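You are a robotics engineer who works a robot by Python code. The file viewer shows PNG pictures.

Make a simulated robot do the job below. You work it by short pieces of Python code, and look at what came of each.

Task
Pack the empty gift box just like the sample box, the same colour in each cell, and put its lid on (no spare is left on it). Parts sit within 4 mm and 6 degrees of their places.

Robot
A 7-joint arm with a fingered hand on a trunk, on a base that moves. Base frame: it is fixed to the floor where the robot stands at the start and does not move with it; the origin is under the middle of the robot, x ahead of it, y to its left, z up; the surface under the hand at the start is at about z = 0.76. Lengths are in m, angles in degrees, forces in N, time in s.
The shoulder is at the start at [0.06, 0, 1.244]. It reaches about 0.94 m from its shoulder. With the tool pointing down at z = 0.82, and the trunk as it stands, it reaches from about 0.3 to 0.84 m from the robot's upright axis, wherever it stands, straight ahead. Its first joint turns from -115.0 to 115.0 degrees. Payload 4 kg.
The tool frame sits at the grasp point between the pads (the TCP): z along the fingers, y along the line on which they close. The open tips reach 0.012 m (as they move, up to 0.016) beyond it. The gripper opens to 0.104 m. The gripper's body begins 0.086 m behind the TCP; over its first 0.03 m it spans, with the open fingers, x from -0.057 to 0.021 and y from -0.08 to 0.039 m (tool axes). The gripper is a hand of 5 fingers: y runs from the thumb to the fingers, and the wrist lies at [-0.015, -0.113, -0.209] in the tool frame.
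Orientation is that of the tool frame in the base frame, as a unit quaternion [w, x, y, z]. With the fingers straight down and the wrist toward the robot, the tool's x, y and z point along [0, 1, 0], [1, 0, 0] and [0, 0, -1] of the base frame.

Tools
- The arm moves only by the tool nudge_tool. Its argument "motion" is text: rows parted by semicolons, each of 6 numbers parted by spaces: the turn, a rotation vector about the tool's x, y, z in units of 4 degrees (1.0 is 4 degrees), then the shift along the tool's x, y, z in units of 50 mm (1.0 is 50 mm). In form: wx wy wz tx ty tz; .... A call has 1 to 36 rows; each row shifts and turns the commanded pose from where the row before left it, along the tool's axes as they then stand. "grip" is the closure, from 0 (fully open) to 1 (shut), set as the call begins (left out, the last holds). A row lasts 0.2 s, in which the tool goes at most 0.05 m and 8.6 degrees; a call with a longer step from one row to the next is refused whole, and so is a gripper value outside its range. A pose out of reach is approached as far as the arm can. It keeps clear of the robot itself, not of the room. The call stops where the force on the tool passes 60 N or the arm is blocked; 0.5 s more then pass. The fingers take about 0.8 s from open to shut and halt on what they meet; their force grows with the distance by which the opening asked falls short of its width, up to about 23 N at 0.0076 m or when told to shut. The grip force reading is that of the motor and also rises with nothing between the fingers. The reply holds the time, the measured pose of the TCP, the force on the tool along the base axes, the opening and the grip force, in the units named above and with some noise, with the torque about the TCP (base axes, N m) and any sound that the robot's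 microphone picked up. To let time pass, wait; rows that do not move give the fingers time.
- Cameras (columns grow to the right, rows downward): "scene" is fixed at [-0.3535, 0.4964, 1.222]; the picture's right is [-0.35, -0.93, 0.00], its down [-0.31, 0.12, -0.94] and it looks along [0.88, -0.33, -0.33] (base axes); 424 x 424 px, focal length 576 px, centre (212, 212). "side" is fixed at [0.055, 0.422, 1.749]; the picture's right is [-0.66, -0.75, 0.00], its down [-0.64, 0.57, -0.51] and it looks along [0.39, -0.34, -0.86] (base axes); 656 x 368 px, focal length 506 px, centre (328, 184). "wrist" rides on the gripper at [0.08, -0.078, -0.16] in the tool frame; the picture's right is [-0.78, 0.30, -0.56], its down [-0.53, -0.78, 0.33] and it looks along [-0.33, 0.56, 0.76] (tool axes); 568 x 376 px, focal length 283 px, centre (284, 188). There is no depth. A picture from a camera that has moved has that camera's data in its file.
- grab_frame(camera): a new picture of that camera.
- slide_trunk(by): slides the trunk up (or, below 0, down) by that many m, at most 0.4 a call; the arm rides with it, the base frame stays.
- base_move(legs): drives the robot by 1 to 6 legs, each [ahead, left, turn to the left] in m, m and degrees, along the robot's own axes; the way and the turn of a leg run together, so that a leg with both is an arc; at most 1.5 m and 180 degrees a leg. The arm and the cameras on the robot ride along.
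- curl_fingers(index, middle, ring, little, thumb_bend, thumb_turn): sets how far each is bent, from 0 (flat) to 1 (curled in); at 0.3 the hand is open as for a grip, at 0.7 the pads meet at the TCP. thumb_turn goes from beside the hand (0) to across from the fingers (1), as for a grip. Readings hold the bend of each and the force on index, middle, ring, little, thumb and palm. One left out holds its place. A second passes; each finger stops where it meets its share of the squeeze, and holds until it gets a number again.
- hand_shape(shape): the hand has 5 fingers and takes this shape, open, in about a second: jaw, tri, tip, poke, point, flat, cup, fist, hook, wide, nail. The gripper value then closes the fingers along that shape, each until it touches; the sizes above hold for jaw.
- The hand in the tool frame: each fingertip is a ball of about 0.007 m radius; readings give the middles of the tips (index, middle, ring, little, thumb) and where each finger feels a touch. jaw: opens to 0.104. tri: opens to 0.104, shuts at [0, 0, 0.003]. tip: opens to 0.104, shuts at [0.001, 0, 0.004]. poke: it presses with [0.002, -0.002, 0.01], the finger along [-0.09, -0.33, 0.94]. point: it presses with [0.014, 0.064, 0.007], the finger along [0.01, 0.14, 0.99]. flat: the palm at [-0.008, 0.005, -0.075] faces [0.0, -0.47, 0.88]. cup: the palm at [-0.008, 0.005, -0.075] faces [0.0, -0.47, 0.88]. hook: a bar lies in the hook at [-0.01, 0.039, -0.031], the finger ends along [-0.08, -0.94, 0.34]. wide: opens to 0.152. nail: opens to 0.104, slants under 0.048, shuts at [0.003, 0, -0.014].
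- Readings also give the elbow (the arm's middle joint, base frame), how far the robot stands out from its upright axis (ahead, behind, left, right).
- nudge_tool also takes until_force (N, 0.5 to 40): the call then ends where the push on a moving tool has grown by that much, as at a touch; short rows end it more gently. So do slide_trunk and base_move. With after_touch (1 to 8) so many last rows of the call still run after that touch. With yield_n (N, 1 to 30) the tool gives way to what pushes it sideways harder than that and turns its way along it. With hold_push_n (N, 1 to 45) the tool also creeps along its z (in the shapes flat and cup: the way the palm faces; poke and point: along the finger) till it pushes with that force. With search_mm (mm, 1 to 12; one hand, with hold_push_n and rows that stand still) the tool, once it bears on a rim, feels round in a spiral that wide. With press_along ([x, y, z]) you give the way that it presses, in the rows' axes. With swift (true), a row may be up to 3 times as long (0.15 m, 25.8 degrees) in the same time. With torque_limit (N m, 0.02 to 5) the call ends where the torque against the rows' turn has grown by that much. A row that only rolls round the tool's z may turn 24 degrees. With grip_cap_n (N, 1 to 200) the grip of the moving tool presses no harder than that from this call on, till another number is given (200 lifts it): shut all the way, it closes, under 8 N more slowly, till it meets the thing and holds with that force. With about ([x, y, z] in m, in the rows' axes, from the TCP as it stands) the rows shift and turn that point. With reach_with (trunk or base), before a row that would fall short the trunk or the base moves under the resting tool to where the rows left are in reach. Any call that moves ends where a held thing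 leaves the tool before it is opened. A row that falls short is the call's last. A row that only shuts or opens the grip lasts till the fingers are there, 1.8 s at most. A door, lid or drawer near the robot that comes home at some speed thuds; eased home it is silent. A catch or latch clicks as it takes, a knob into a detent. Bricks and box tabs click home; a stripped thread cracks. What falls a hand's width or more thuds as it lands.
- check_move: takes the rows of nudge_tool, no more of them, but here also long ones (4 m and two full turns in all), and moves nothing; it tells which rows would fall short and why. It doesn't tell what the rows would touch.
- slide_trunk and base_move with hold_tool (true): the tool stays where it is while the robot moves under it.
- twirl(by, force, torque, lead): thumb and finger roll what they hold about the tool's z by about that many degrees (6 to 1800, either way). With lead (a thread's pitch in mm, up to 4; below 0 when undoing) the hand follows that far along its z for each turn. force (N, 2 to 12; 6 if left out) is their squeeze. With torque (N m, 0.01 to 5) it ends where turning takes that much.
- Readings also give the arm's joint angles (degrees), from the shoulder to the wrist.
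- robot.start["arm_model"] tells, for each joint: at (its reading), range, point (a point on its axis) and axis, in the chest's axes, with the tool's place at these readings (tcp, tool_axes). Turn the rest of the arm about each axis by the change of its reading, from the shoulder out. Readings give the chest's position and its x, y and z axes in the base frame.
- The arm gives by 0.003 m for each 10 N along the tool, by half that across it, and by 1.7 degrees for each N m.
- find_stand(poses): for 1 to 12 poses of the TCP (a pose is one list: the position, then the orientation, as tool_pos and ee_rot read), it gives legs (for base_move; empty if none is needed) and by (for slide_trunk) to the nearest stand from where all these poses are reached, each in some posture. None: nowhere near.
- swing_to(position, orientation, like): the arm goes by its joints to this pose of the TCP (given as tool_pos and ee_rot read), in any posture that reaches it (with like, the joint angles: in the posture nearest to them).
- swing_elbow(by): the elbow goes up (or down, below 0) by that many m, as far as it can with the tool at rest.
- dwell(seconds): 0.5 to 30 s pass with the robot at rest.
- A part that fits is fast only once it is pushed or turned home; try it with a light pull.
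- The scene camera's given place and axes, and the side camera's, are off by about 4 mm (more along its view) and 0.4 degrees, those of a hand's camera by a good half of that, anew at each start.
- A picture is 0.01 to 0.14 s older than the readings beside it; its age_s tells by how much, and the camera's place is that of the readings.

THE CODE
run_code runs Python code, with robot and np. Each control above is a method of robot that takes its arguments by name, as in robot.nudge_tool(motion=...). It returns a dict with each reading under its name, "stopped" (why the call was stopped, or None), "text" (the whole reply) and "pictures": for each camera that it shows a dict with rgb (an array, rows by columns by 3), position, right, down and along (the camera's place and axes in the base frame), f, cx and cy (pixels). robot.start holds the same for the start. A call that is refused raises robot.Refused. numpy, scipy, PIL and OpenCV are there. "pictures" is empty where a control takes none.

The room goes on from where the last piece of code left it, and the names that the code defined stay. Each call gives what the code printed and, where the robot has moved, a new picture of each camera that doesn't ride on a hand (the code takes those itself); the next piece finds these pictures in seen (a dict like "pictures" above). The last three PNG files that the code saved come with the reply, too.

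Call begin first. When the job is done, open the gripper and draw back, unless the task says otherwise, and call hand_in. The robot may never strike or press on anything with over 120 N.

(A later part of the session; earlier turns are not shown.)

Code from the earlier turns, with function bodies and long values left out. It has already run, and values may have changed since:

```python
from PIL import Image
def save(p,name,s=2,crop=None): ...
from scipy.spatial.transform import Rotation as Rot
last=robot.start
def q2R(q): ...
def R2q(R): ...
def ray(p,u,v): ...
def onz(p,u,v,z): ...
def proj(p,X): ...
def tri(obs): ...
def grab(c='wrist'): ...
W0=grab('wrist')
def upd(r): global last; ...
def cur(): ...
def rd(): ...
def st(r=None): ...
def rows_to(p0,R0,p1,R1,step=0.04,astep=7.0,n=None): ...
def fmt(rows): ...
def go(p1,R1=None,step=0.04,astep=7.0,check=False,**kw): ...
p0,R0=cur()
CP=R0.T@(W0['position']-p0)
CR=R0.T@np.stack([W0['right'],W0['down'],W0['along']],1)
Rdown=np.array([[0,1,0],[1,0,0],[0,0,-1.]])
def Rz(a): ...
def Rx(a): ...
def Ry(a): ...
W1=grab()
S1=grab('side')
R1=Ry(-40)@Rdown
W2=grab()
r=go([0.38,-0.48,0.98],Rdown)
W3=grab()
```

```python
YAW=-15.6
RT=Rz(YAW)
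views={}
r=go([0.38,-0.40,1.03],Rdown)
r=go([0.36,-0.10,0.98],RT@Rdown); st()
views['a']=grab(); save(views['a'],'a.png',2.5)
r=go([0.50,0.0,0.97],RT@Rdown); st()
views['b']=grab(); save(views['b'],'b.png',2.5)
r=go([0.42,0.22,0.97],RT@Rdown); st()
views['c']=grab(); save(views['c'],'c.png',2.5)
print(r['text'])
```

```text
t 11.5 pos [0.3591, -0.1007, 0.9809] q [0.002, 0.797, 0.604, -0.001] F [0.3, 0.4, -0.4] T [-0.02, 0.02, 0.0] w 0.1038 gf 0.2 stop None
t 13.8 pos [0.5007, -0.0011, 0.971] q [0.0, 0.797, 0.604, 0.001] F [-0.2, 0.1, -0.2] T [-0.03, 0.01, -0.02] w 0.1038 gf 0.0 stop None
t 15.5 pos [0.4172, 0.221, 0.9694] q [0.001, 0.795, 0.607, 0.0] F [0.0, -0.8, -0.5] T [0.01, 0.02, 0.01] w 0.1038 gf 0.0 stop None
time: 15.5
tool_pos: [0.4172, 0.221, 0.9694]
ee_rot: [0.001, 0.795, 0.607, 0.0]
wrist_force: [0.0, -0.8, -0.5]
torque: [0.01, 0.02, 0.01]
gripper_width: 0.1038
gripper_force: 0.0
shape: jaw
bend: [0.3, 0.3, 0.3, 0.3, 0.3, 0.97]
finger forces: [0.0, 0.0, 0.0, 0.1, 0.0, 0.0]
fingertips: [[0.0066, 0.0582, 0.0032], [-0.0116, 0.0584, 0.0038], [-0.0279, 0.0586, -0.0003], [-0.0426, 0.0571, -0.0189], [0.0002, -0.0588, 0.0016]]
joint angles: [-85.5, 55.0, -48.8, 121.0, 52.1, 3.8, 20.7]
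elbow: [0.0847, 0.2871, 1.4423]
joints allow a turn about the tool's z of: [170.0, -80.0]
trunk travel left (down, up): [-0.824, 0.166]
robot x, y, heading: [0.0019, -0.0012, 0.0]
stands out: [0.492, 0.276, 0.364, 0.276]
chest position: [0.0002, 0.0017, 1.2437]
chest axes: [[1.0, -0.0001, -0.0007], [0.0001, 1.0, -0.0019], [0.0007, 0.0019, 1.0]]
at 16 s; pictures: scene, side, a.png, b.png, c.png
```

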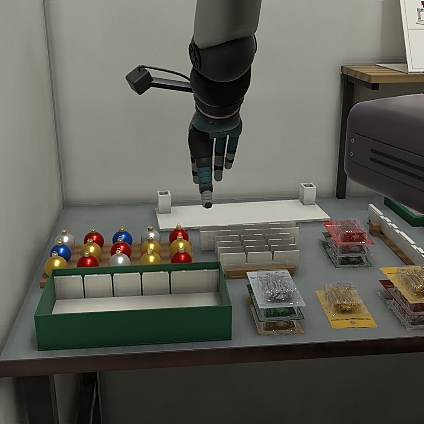

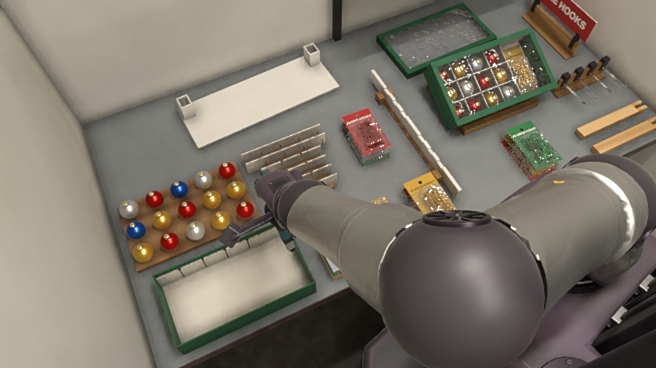

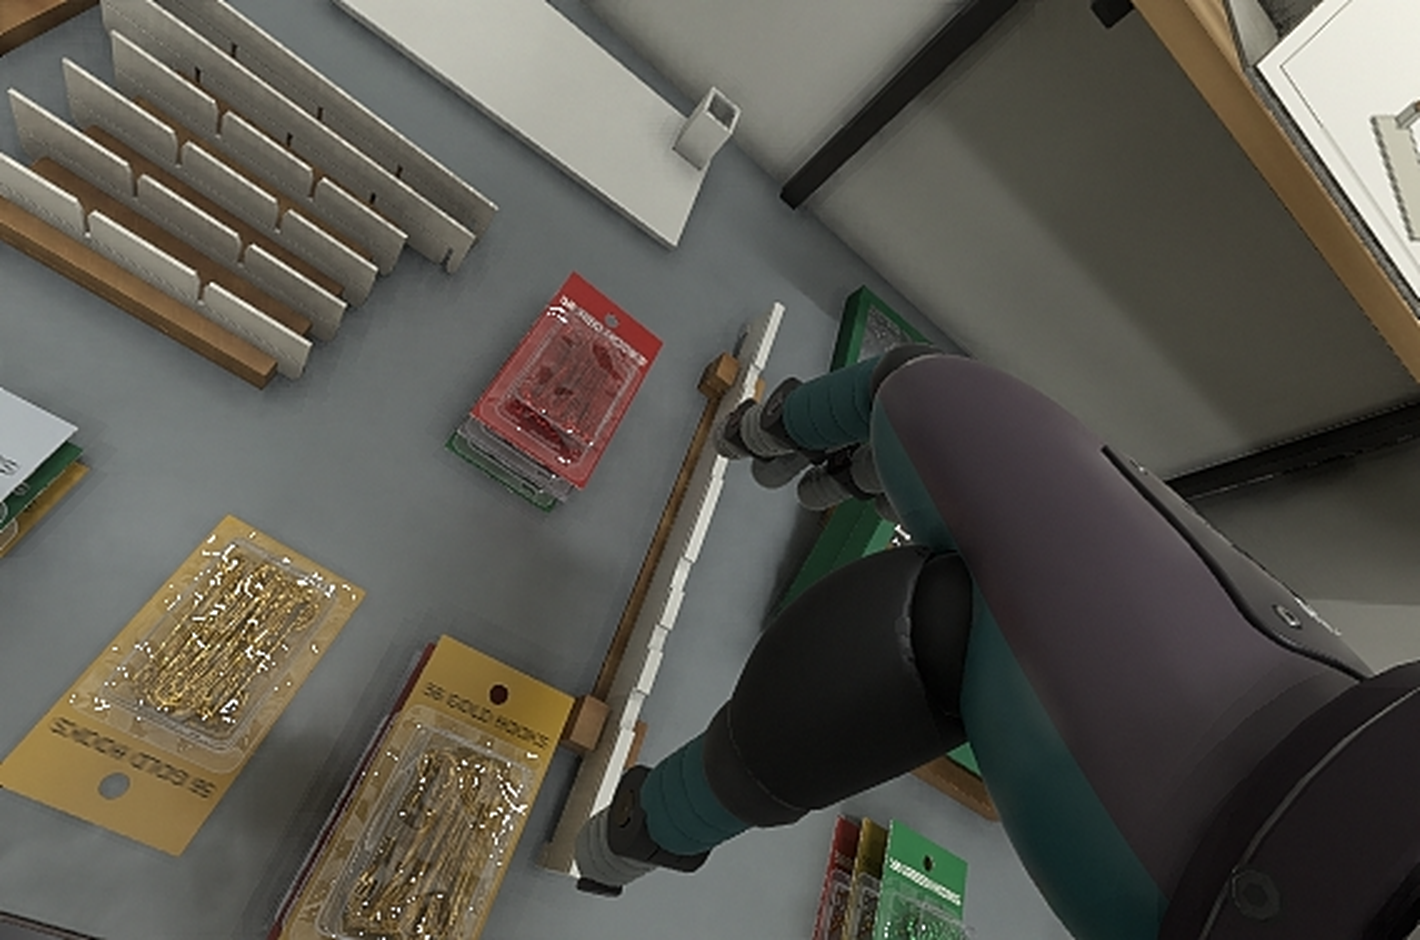

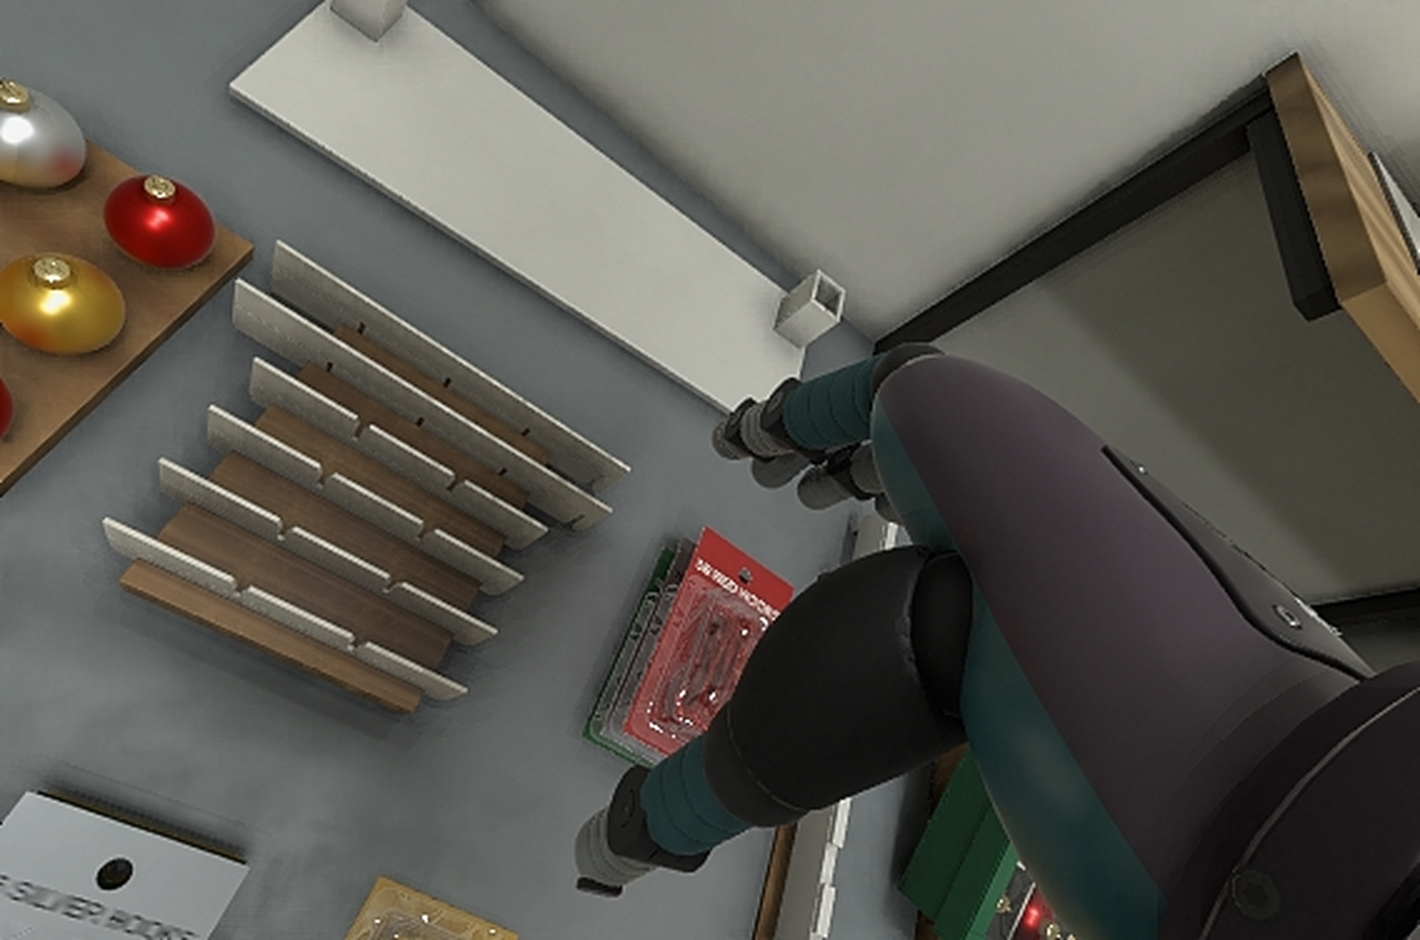

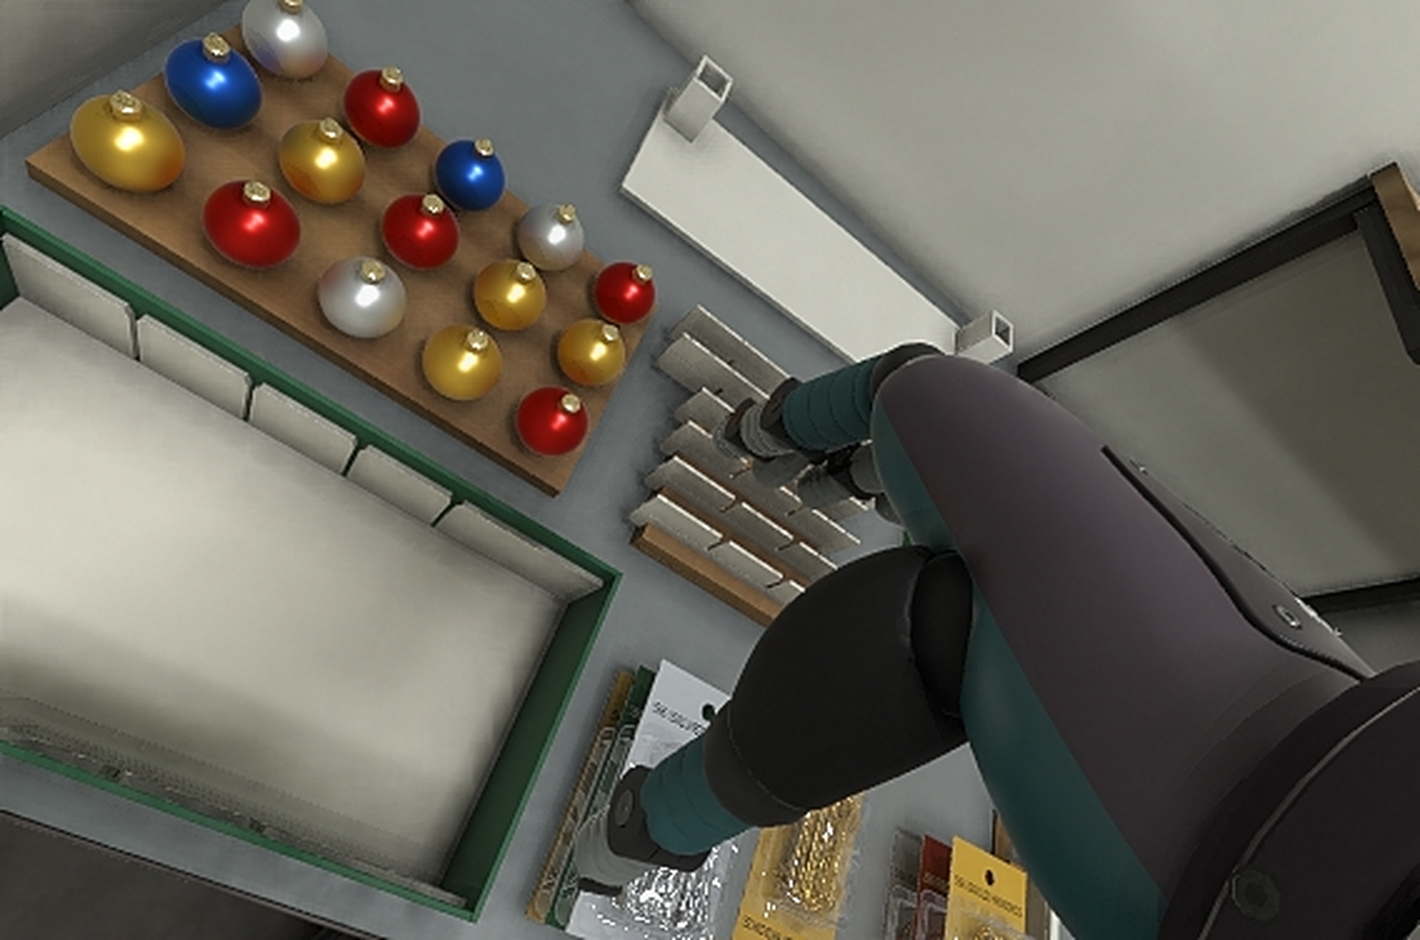

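```python
def grip(g,n=1,**kw):
    return upd(robot.nudge_tool(motion='; '.join(['0 0 0 0 0 0']*n),grip=g,**kw))
def fing(r=None):
    r=r or last
    print(r['shape'],'w',r['gripper_width'],'gf',r['gripper_force'],'bend',r['bend'],'ff',r['finger forces'],'\n  tips',r['fingertips'])
def tile(ims,cols):
    w=max(i.width for i in ims);h=max(i.height for i in ims)
    rows=(len(ims)+cols-1)//cols
    o=Image.new('RGB',(w*cols,h*rows))
    for k,i in enumerate(ims): o.paste(i,((k%cols)*w,(k//cols)*h))
    return o
def crop(p,box,s):
    im=Image.fromarray(p['rgb']).crop(box); return im.resize((int(im.width*s),int(im.height*s)),Image.LANCZOS)
r=go([0.42,0.22,0.97],Rz(90)@RT@Rdown); st(); print(r['joint angles'],r['elbow'])
views['d']=grab(); save(views['d'],'d.png',2.5)
ims=[];ims2=[]
for sh in ['tri','tip']:
    upd(robot.hand_shape(shape=sh)); fing()
    for g in [0.5,0.8,1.0]:
        grip(g); fing()
        ims.append(crop(grab('scene'),(150,90,290,230),3.5)); ims2.append(crop(grab(),(200,130,420,376),2.2))
tile(ims,3).save('a.png'); tile(ims2,3).save('b.png')
```

```text
t 18.7 pos [0.4212, 0.2187, 0.969] q [0.0, 0.137, 0.991, 0.0] F [0.5, 0.1, -0.7] T [0.02, 0.01, -0.01] w 0.1038 gf 0.0 stop None
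[2.6, 44.4, 22.9, 117.0, -98.8, -16.7, 39.3] [0.3072, -0.0124, 1.4946]
tri w 0.102 gf 0.0 bend [0.31, 0.3, 0.93, 0.93, 0.3, 0.97] ff [0.0, 0.1, 0.0, 0.0, 0.0, 0.0] 
  tips [[0.0078, 0.0576, 0.0023], [-0.009, 0.0588, 0.0036], [-0.0251, -0.0075, -0.0522], [-0.0367, -0.0091, -0.0561], [0.0002, -0.0588, 0.0016]]
tri w 0.0512 gf 0.1 bend [0.5, 0.5, 0.95, 0.96, 0.5, 1.0] ff [0.1, 0.1, 0.0, 0.0, 0.0, 0.0] 
  tips [[0.0089, 0.0327, 0.0029], [-0.0097, 0.0325, 0.0033], [-0.0246, -0.0066, -0.0559], [-0.0366, -0.0087, -0.0609], [0.0, -0.0335, 0.0021]]
tri w 0.0189 gf 0.0 bend [0.62, 0.62, 0.95, 0.96, 0.63, 1.0] ff [0.0, 0.0, 0.0, 0.1, 0.0, 0.1] 
  tips [[0.0086, 0.0184, 0.0035], [-0.0092, 0.0186, 0.0044], [-0.0251, -0.0067, -0.0558], [-0.0352, -0.0081, -0.0622], [-0.0002, -0.0186, 0.0032]]
tri w 0.0002 gf 23.1 bend [0.71, 0.72, 0.98, 0.99, 0.7, 1.0] ff [0.0, 0.1, 0.0, 0.1, 0.0, 0.0] 
  tips [[0.0082, 0.0029, 0.0042], [-0.0113, 0.0019, 0.0023], [-0.0255, -0.0076, -0.0595], [-0.0367, -0.0071, -0.0657], [-0.0014, 0.0009, 0.0004]]
tip w 0.0943 gf 0.1 bend [0.32, 0.92, 0.97, 0.98, 0.36, 0.98] ff [0.1, 0.1, 0.0, 0.0, 0.0, 0.0] 
  tips [[0.0007, 0.0558, 0.0027], [-0.0086, -0.0037, -0.0461], [-0.0253, -0.0066, -0.0576], [-0.0367, -0.0071, -0.0657], [-0.0017, -0.0558, 0.0018]]
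tip w 0.0504 gf 0.0 bend [0.49, 0.93, 0.95, 0.96, 0.52, 1.0] ff [0.0, 0.0, 0.1, 0.0, 0.0, 0.0] 
  tips [[0.0009, 0.0331, 0.0043], [-0.0094, -0.004, -0.0475], [-0.0252, -0.0074, -0.0561], [-0.0364, -0.0076, -0.0622], [0.0005, -0.0331, 0.0031]]
tip w 0.0186 gf 0.1 bend [0.62, 0.93, 0.95, 0.96, 0.64, 1.0] ff [0.0, 0.0, 0.1, 0.0, 0.0, 0.0] 
  tips [[0.0005, 0.0166, 0.0039], [-0.0094, -0.004, -0.0475], [-0.0252, -0.007, -0.055], [-0.0364, -0.0076, -0.0622], [0.0003, -0.0177, 0.0027]]
tip w 0.0 gf 23.5 bend [0.7, 0.95, 0.97, 0.98, 0.7, 1.0] ff [0.1, 0.0, 0.1, 0.1, 0.0, 0.0] 
  tips [[0.0017, 0.0043, 0.0037], [-0.0093, -0.0035, -0.0504], [-0.0257, -0.0065, -0.0576], [-0.0359, -0.0074, -0.0642], [-0.0016, -0.0032, 0.0021]]
at 30 s; pictures: scene, side, d.png, a.png, b.png
```

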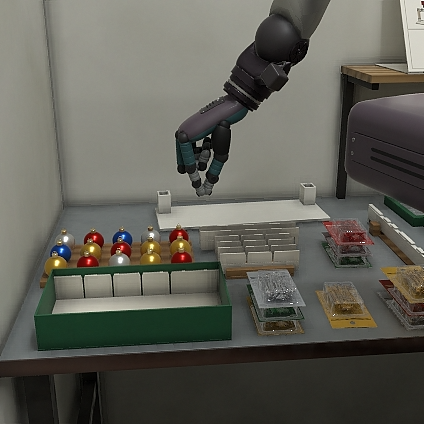

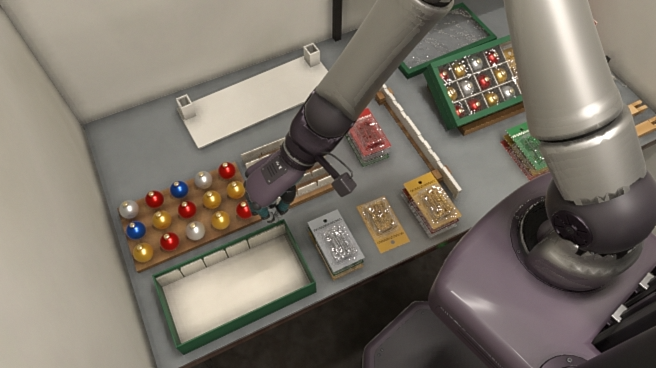

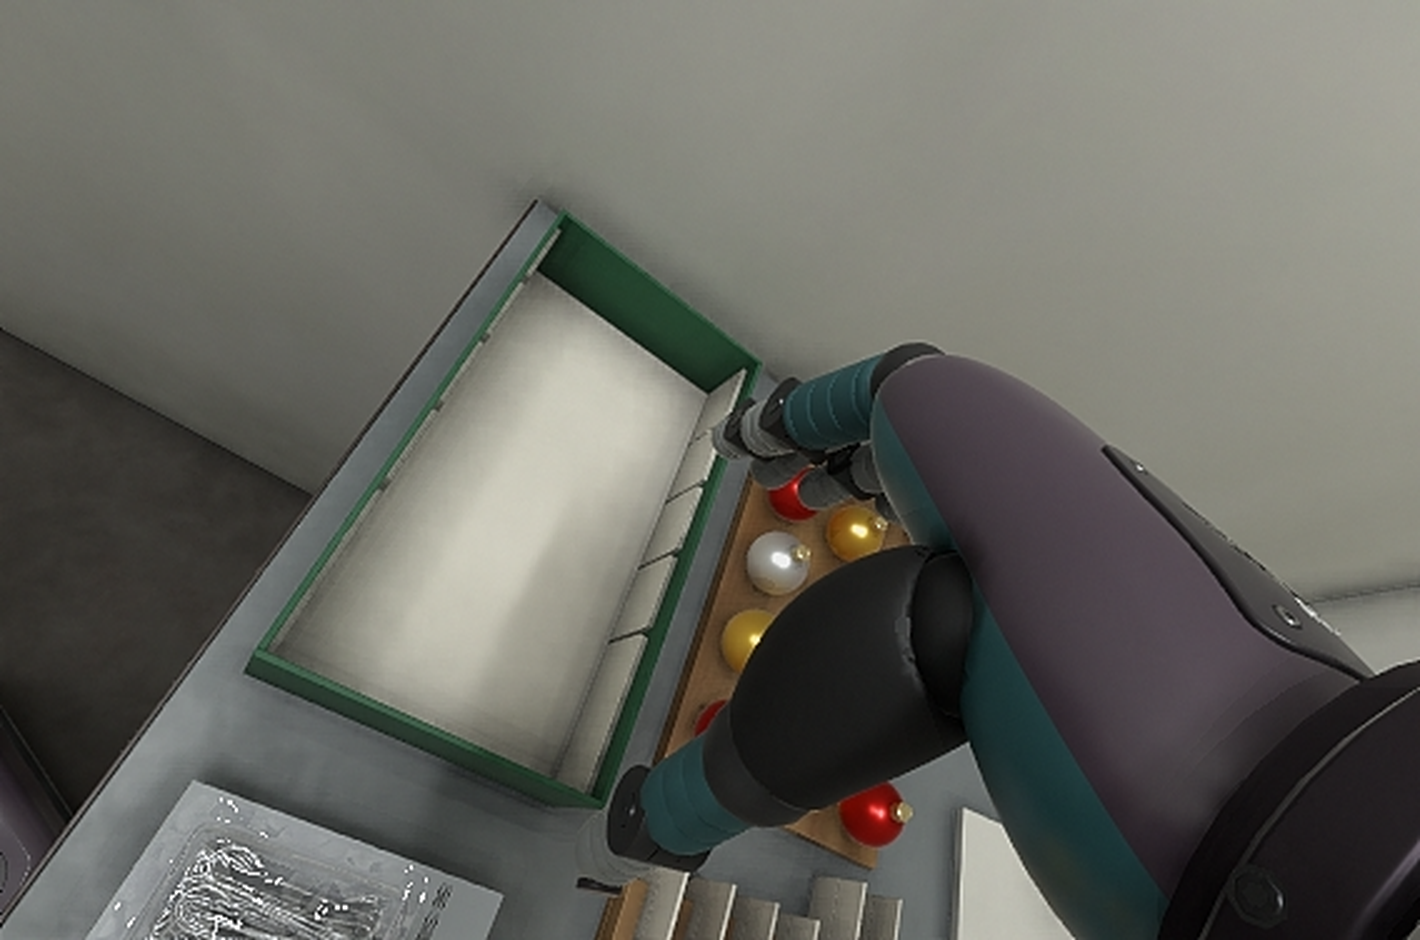

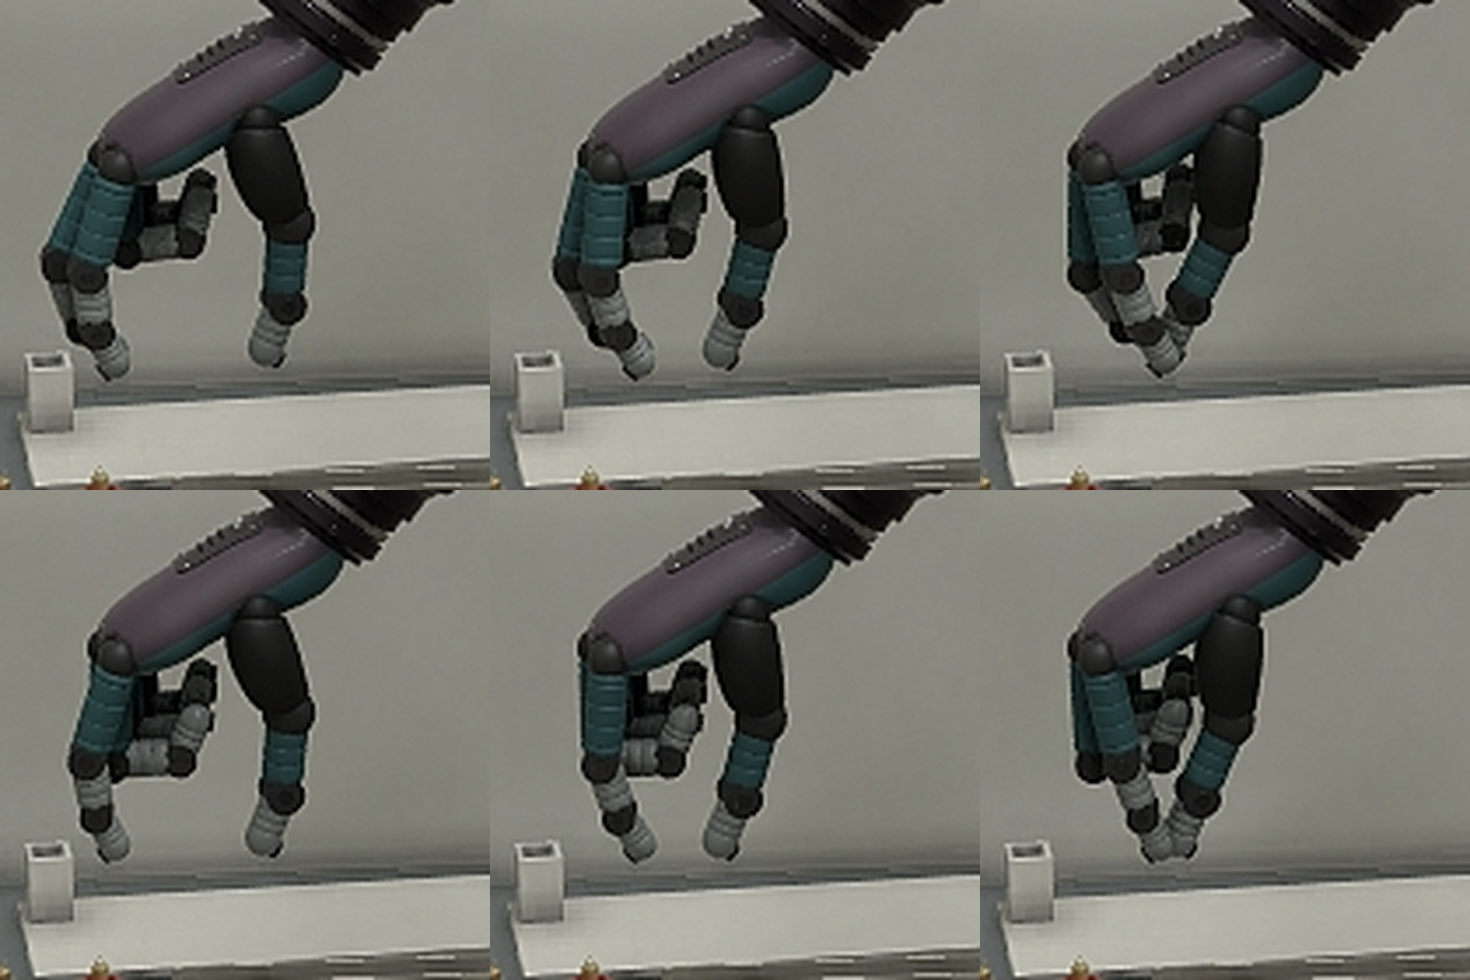

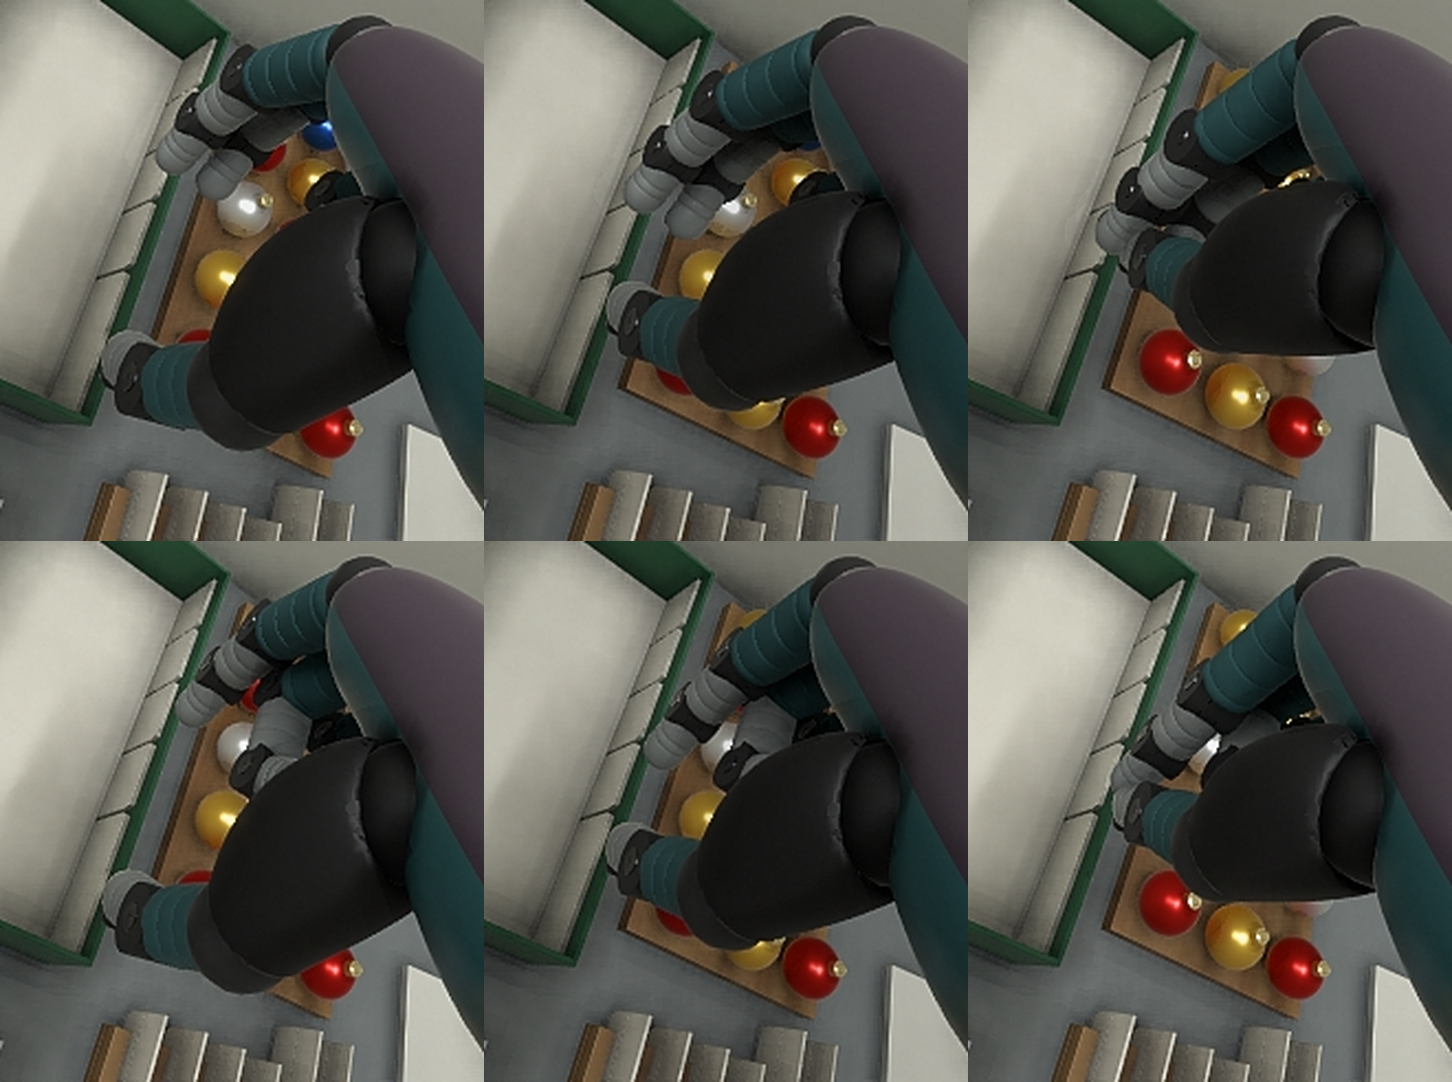

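```python
grip(0.85)
def T(u,v,z): return RT@np.array([u,v,z],float)
def Tinv(p): return RT.T@np.array(p,float)
def ori(yaw,tu=0,tv=0):
    # tu: rotation about table u axis, tv: about table v axis
    return RT@Rx(tu)@Ry(tv)@Rz(yaw)@Rdown
def snap(name):
    rd(); p=grab(); p['tool']=cur(); p['joints']=last['joint angles']; views[name]=p; return p
poses=[('e',(0.42,0.36,0.90),ori(90)),('f',(0.40,0.46,0.90),ori(90)),('g',(0.42,0.42,0.93),ori(130)),('h',(0.47,0.42,0.93),ori(90,-20,0)),
('i',(0.40,0.40,0.92),ori(45)),('j',(0.34,0.36,0.90),ori(0)),('k',(0.36,0.38,0.93),ori(0,0,20)),('l',(0.48,0.40,0.92),ori(0)),('m',(0.50,0.20,0.90),ori(0))]
ims=[]
for n,p,R in poses:
    c=go(T(*p),R,check=True)
    if not c.startswith('every'): print(n,c); continue
    r=go(T(*p),R); snap(n); print(n,Tinv(last['tool_pos']),'elbow',Tinv(last['elbow']),last['joint angles'])
    ims.append(Image.fromarray(views[n]['rgb']))
tile(ims,3).save('a.png')
```

```text
e [0.4202 0.3625 0.9003] elbow [0.3401 0.1206 1.4225] [-4.1, 59.3, 14.9, 97.9, -106.3, -21.3, 46.4]
f [0.3989 0.4597 0.8994] elbow [0.3156 0.1868 1.407 ] [-18.3, 62.3, 12.0, 88.2, -108.0, -19.3, 60.2]
g [0.4208 0.4187 0.9289] elbow [0.3178 0.1945 1.3966] [-19.0, 63.7, 2.4, 73.8, -136.1, -54.5, 55.3]
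h [0.4698 0.4221 0.9297] elbow [0.2499 0.2572 1.4001] [-35.7, 63.4, -18.1, 71.5, -135.5, -42.5, 102.1]
i [0.3995 0.3971 0.9213] elbow [0.3608 0.0898 1.405 ] [1.9, 62.6, 40.6, 107.9, -134.5, 31.9, 109.4]
j [0.3401 0.3597 0.9001] elbow [0.3562 0.1475 1.3671] [-8.1, 69.1, 45.9, 111.8, -114.8, 68.7, 142.9]
k [0.3619 0.3812 0.9296] elbow [0.3757 0.087  1.3721] [2.8, 68.1, 54.8, 101.0, -90.8, 57.9, 111.4]
l [0.4799 0.4006 0.9204] elbow [0.3697 0.1227 1.3606] [-2.9, 70.2, 45.9, 90.6, -108.5, 58.7, 118.4]
m [0.4978 0.2002 0.9005] elbow [ 0.3685 -0.0155  1.3991] [21.4, 63.6, 38.1, 112.5, -130.5, 47.1, 129.1]
at 50 s; pictures: scene, side, a.png
```

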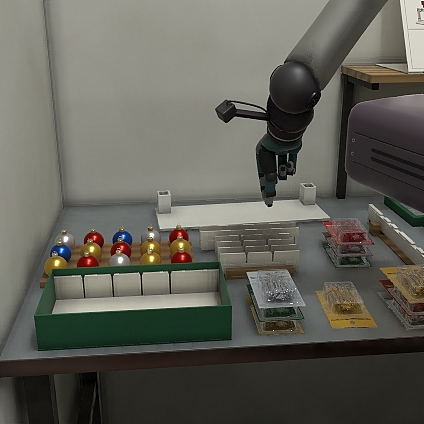

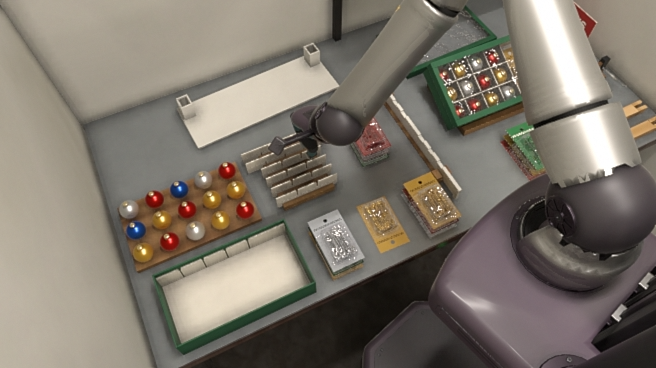

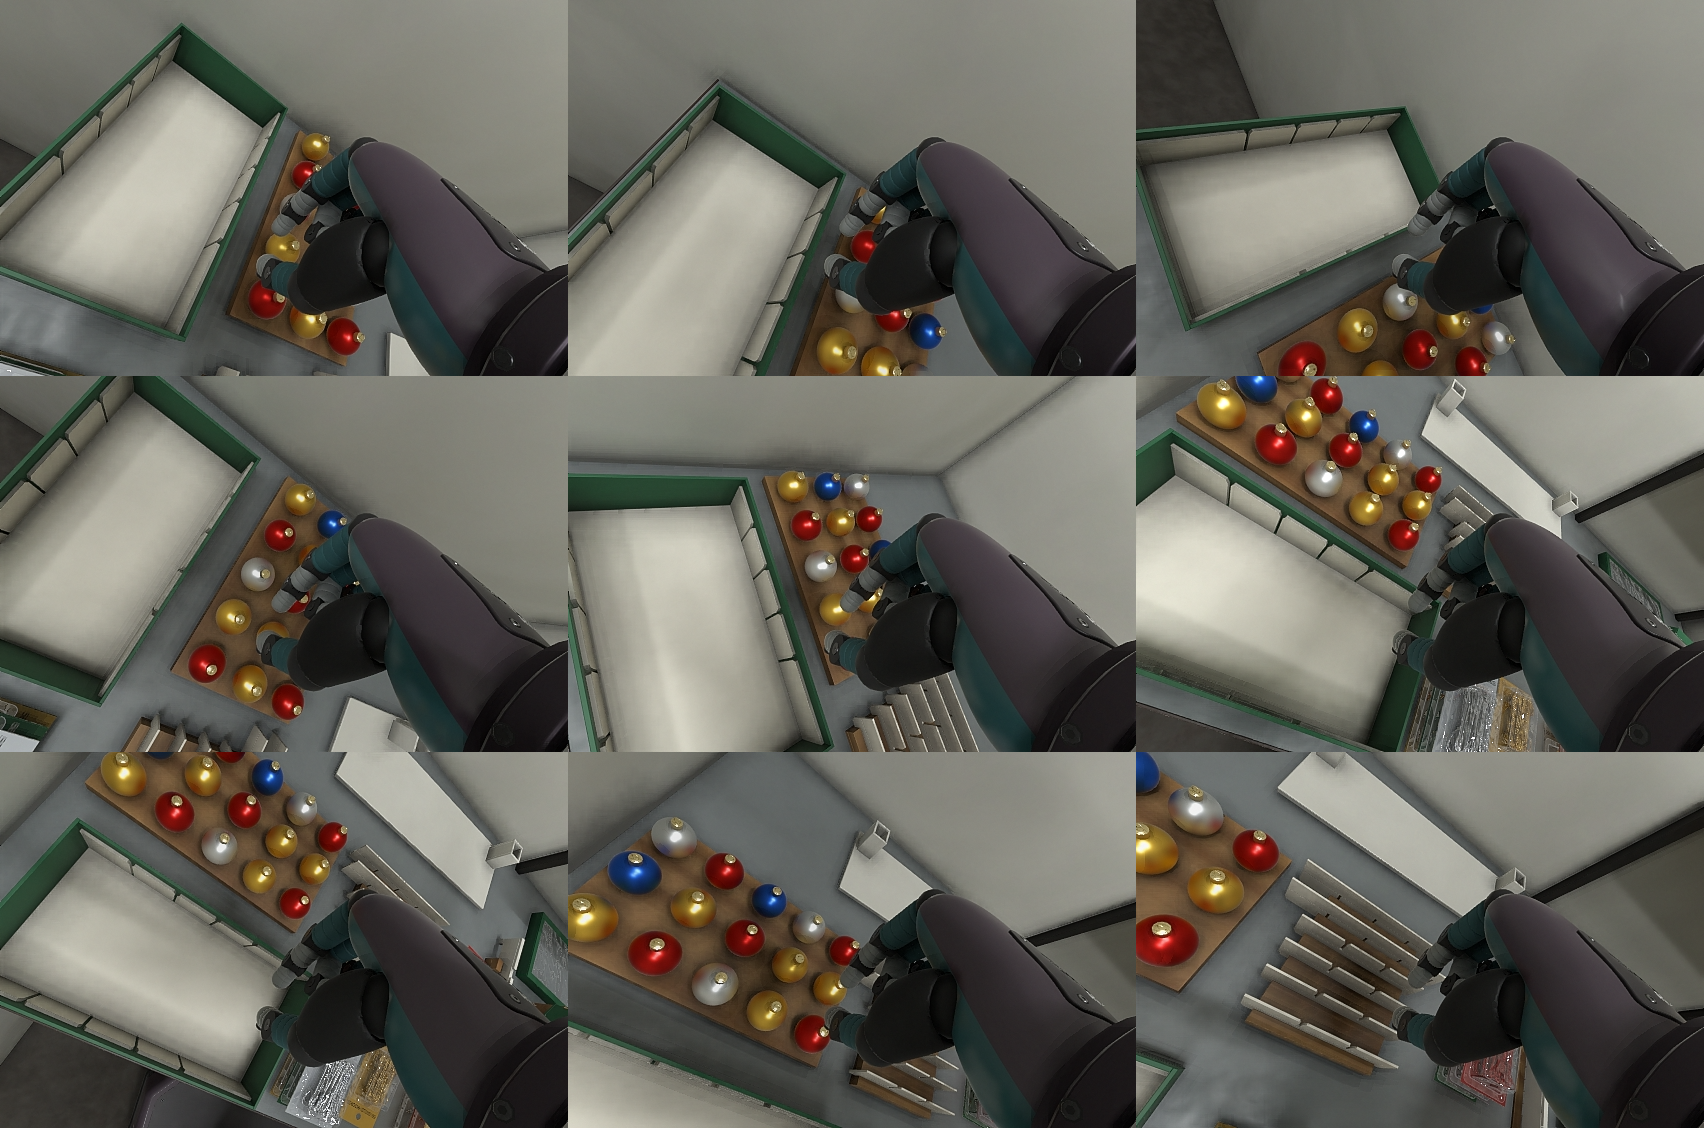

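```python
V=views
obs=dict(NL=[('e',182,23),('f',152,83),('g',269,107),('d',226,84)],FL=[('e',287,108),('f',277,176),('h',260,83),('i',178,102),('j',36,53),('k',78,67),('d',304.8,144.8)],
FR=[('e',183,339),('g',52,330),('h',100,326),('c',248.8,229.6),('d',241.2,323.6)],NR=[('k',255,357),('c',189.6,368.4),('d',103.2,259.2)])
for k,o in obs.items():
    X,res=tri([(V[n],u,v) for n,u,v in o]); print(k,Tinv(X),res)
for n in 'efghijklm':
    p=V[n];p0,R0=p['tool']
    print(n,R0.T@(p['position']-p0), np.degrees(Rot.from_matrix(CR.T@R0.T@np.stack([p['right'],p['down'],p['along']],1)).as_rotvec()))
save(V['e'],'a.png',4,(0,0,360,376)); save(V['j'],'b.png',5,(0,30,310,280))
```

```text
NL [0.2588 0.5728 0.8172] [[1.4, 1.7], [-1.0, 1.5], [1.1, -1.2], [-0.7, -0.6]]
FL [0.4113 0.5747 0.8147] [[0.3, 0.9], [-1.3, -3.6], [1.1, 0.2], [1.6, -0.3], [3.8, 0.3], [2.1, -0.2], [-1.9, -0.8]]
FR [0.4128 0.2919 0.8146] [[1.1, 1.2], [-0.3, -3.2], [3.0, 1.9], [0.9, -0.8], [-2.6, -2.1]]
NR [0.2576 0.2932 0.8202] [[0.1, -1.3], [2.0, -1.8], [-2.6, -2.2]]
e [ 0.0823 -0.0784 -0.1608] [-0.078   0.1286  0.0918]
f [ 0.0784 -0.0769 -0.1608] [ 0.0351  0.1383 -0.1147]
g [ 0.0802 -0.0778 -0.1609] [-0.0315  0.1081  0.052 ]
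h [ 0.0819 -0.0789 -0.1618] [-0.0442  0.145  -0.12  ]
i [ 0.0816 -0.0766 -0.1604] [-0.1094 -0.0113 -0.1355]
j [ 0.0827 -0.0795 -0.1595] [-0.1846  0.0156 -0.2153]
k [ 0.0814 -0.0806 -0.161 ] [-0.0503  0.1553 -0.0672]
l [ 0.0821 -0.0786 -0.1606] [-0.1605  0.0847 -0.0034]
m [ 0.08   -0.0774 -0.1615] [-0.0422  0.0204 -0.058 ]
at 50 s; pictures: a.png, b.png
```

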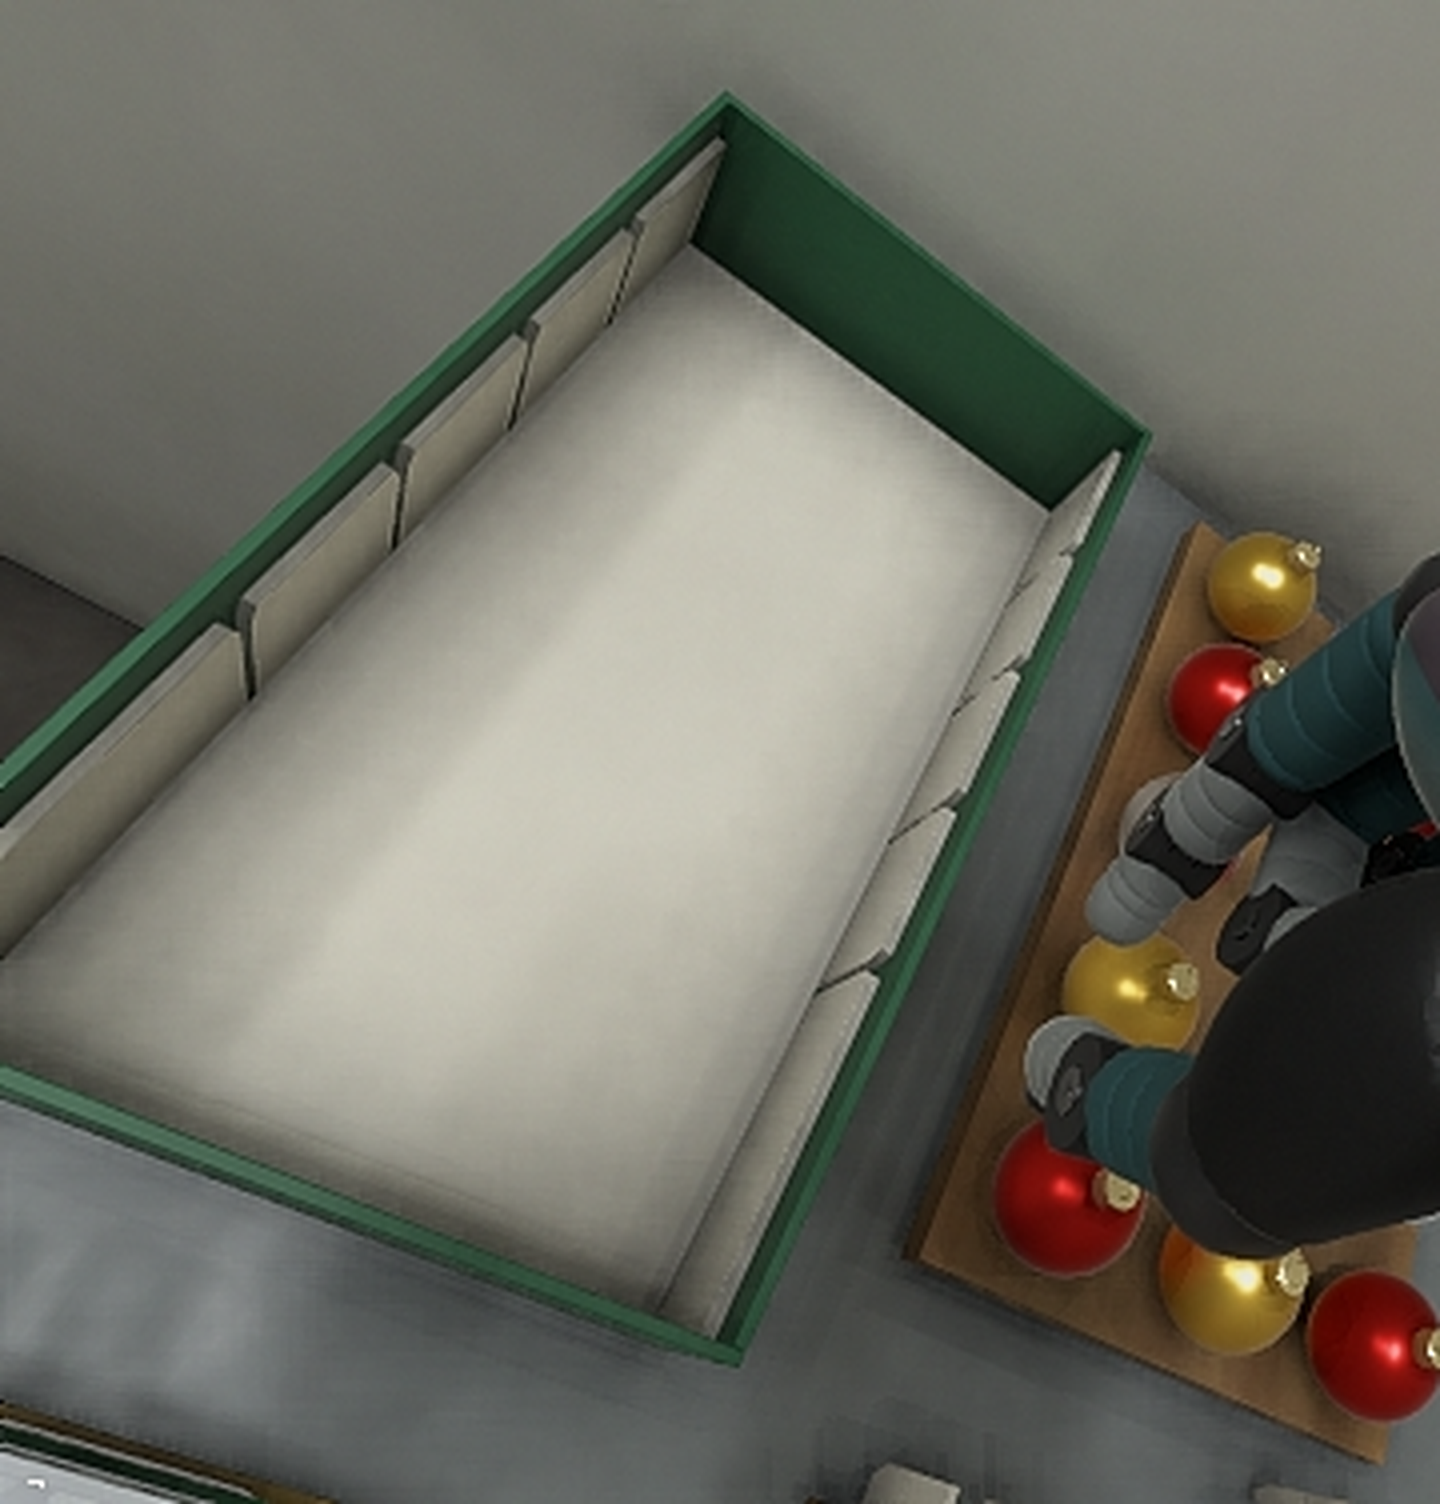

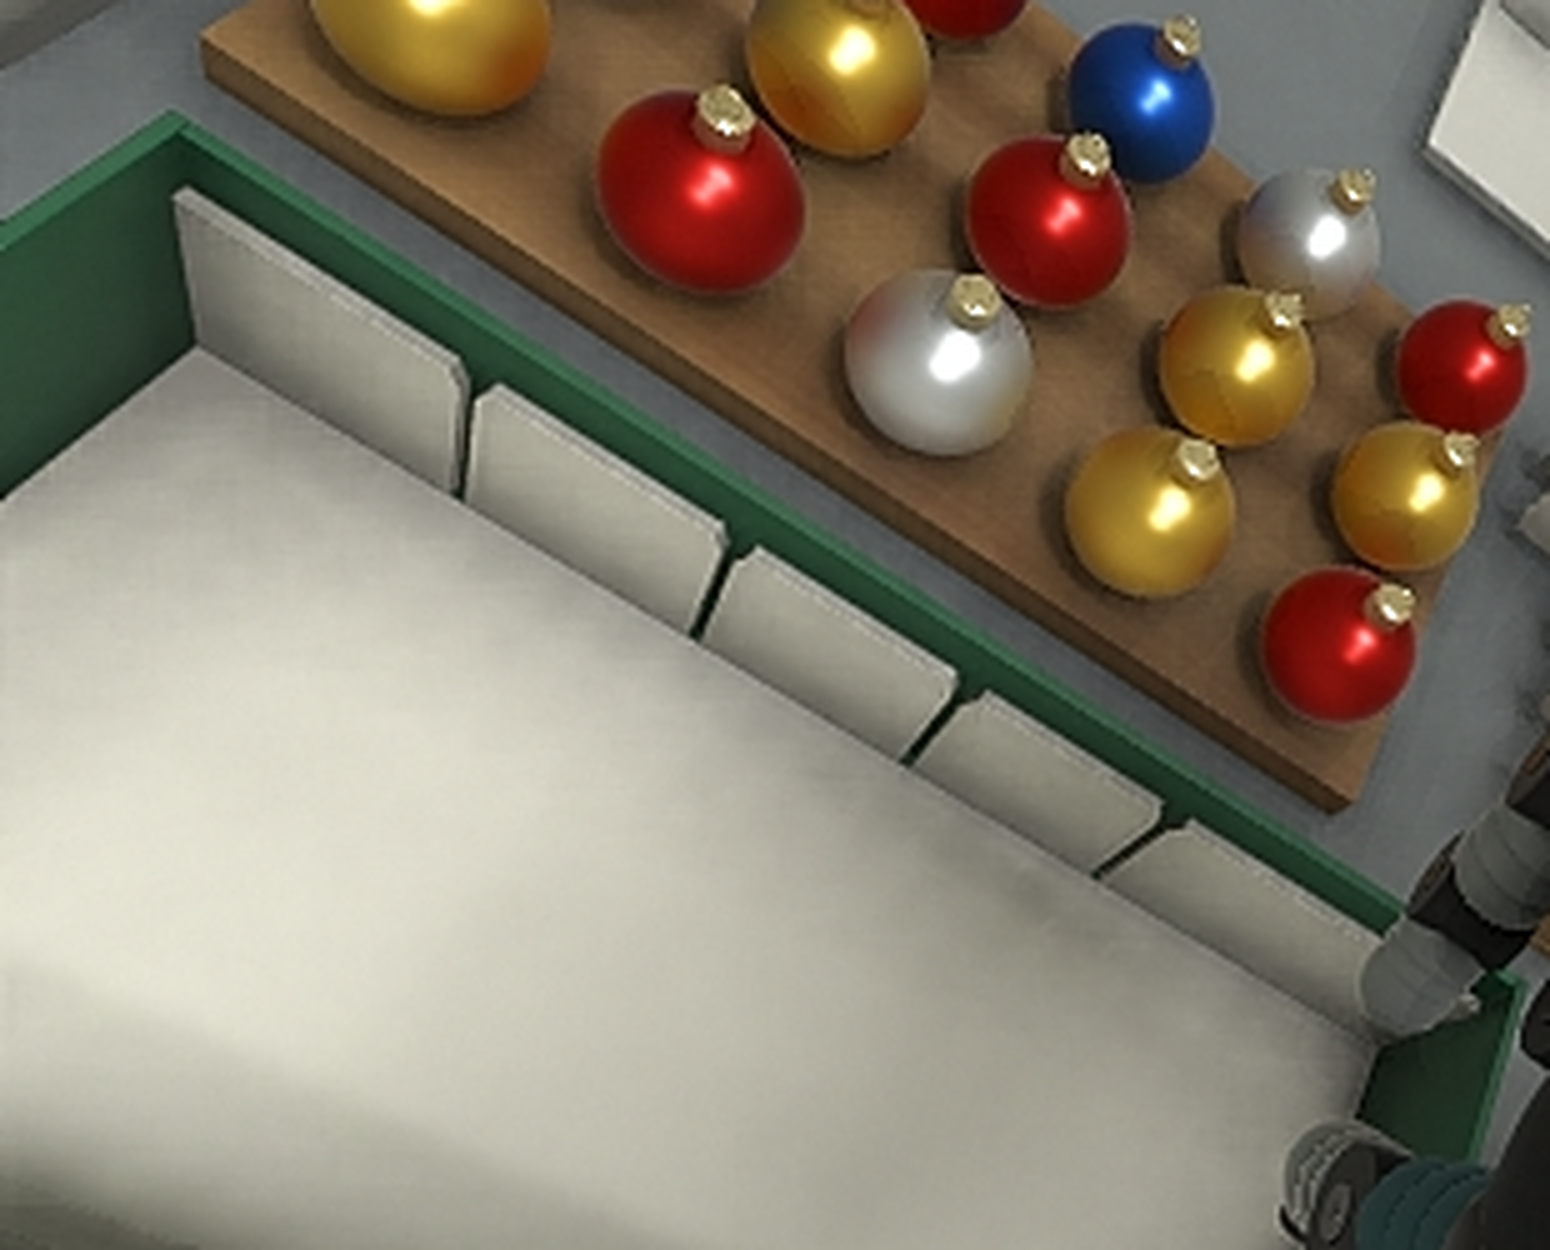

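```python
for i in range(6):
    r=rd(); g=robot.grab_frame(camera='wrist'); p=g['pictures']['wrist']
    print(r['tool_pos'],r['ee_rot'],r['robot x, y, heading'],r['chest position'],r['wrist_force'],'|',g.get('tool_pos'),p['position'],p['along'])
print(g['text']); print(g.keys())
```

```text
[0.5332, 0.059, 0.9005] [-0.001, 0.796, 0.605, -0.001] [0.0019, -0.0012, 0.0] [0.0024, 0.0002, 1.2428] [-0.1, 0.8, 0.2] | None [0.4805 0.1567 1.0621] [ 0.4442 -0.4695 -0.7631]
[0.5332, 0.059, 0.9005] [-0.002, 0.796, 0.605, -0.001] [0.0019, -0.0012, 0.0] [0.0024, 0.0002, 1.2428] [-0.7, -0.3, 0.5] | None [0.4805 0.1567 1.0621] [ 0.4442 -0.4694 -0.7631]
[0.5332, 0.059, 0.9005] [-0.002, 0.796, 0.605, -0.001] [0.0019, -0.0012, 0.0] [0.0024, 0.0002, 1.2428] [-0.3, 0.5, -1.0] | None [0.4805 0.1567 1.0621] [ 0.4442 -0.4695 -0.7631]
[0.5332, 0.059, 0.9005] [-0.002, 0.796, 0.605, -0.001] [0.0019, -0.0012, 0.0] [0.0024, 0.0002, 1.2428] [0.3, 0.0, 0.2] | None [0.4805 0.1567 1.0621] [ 0.4442 -0.4694 -0.7631]
[0.5332, 0.059, 0.9005] [-0.002, 0.796, 0.605, -0.001] [0.0019, -0.0012, 0.0] [0.0024, 0.0002, 1.2428] [0.2, -0.5, 0.2] | None [0.4805 0.1567 1.0621] [ 0.4442 -0.4694 -0.7631]
[0.5332, 0.059, 0.9005] [-0.002, 0.796, 0.605, -0.001] [0.0019, -0.0012, 0.0] [0.0024, 0.0002, 1.2428] [-0.2, 0.5, 0.8] | None [0.4805 0.1567 1.0621] [ 0.4442 -0.4694 -0.7631]
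taken
dict_keys(['stopped', 'text', 'taken', 'pictures'])
at 53 s; pictures: scene, side
```

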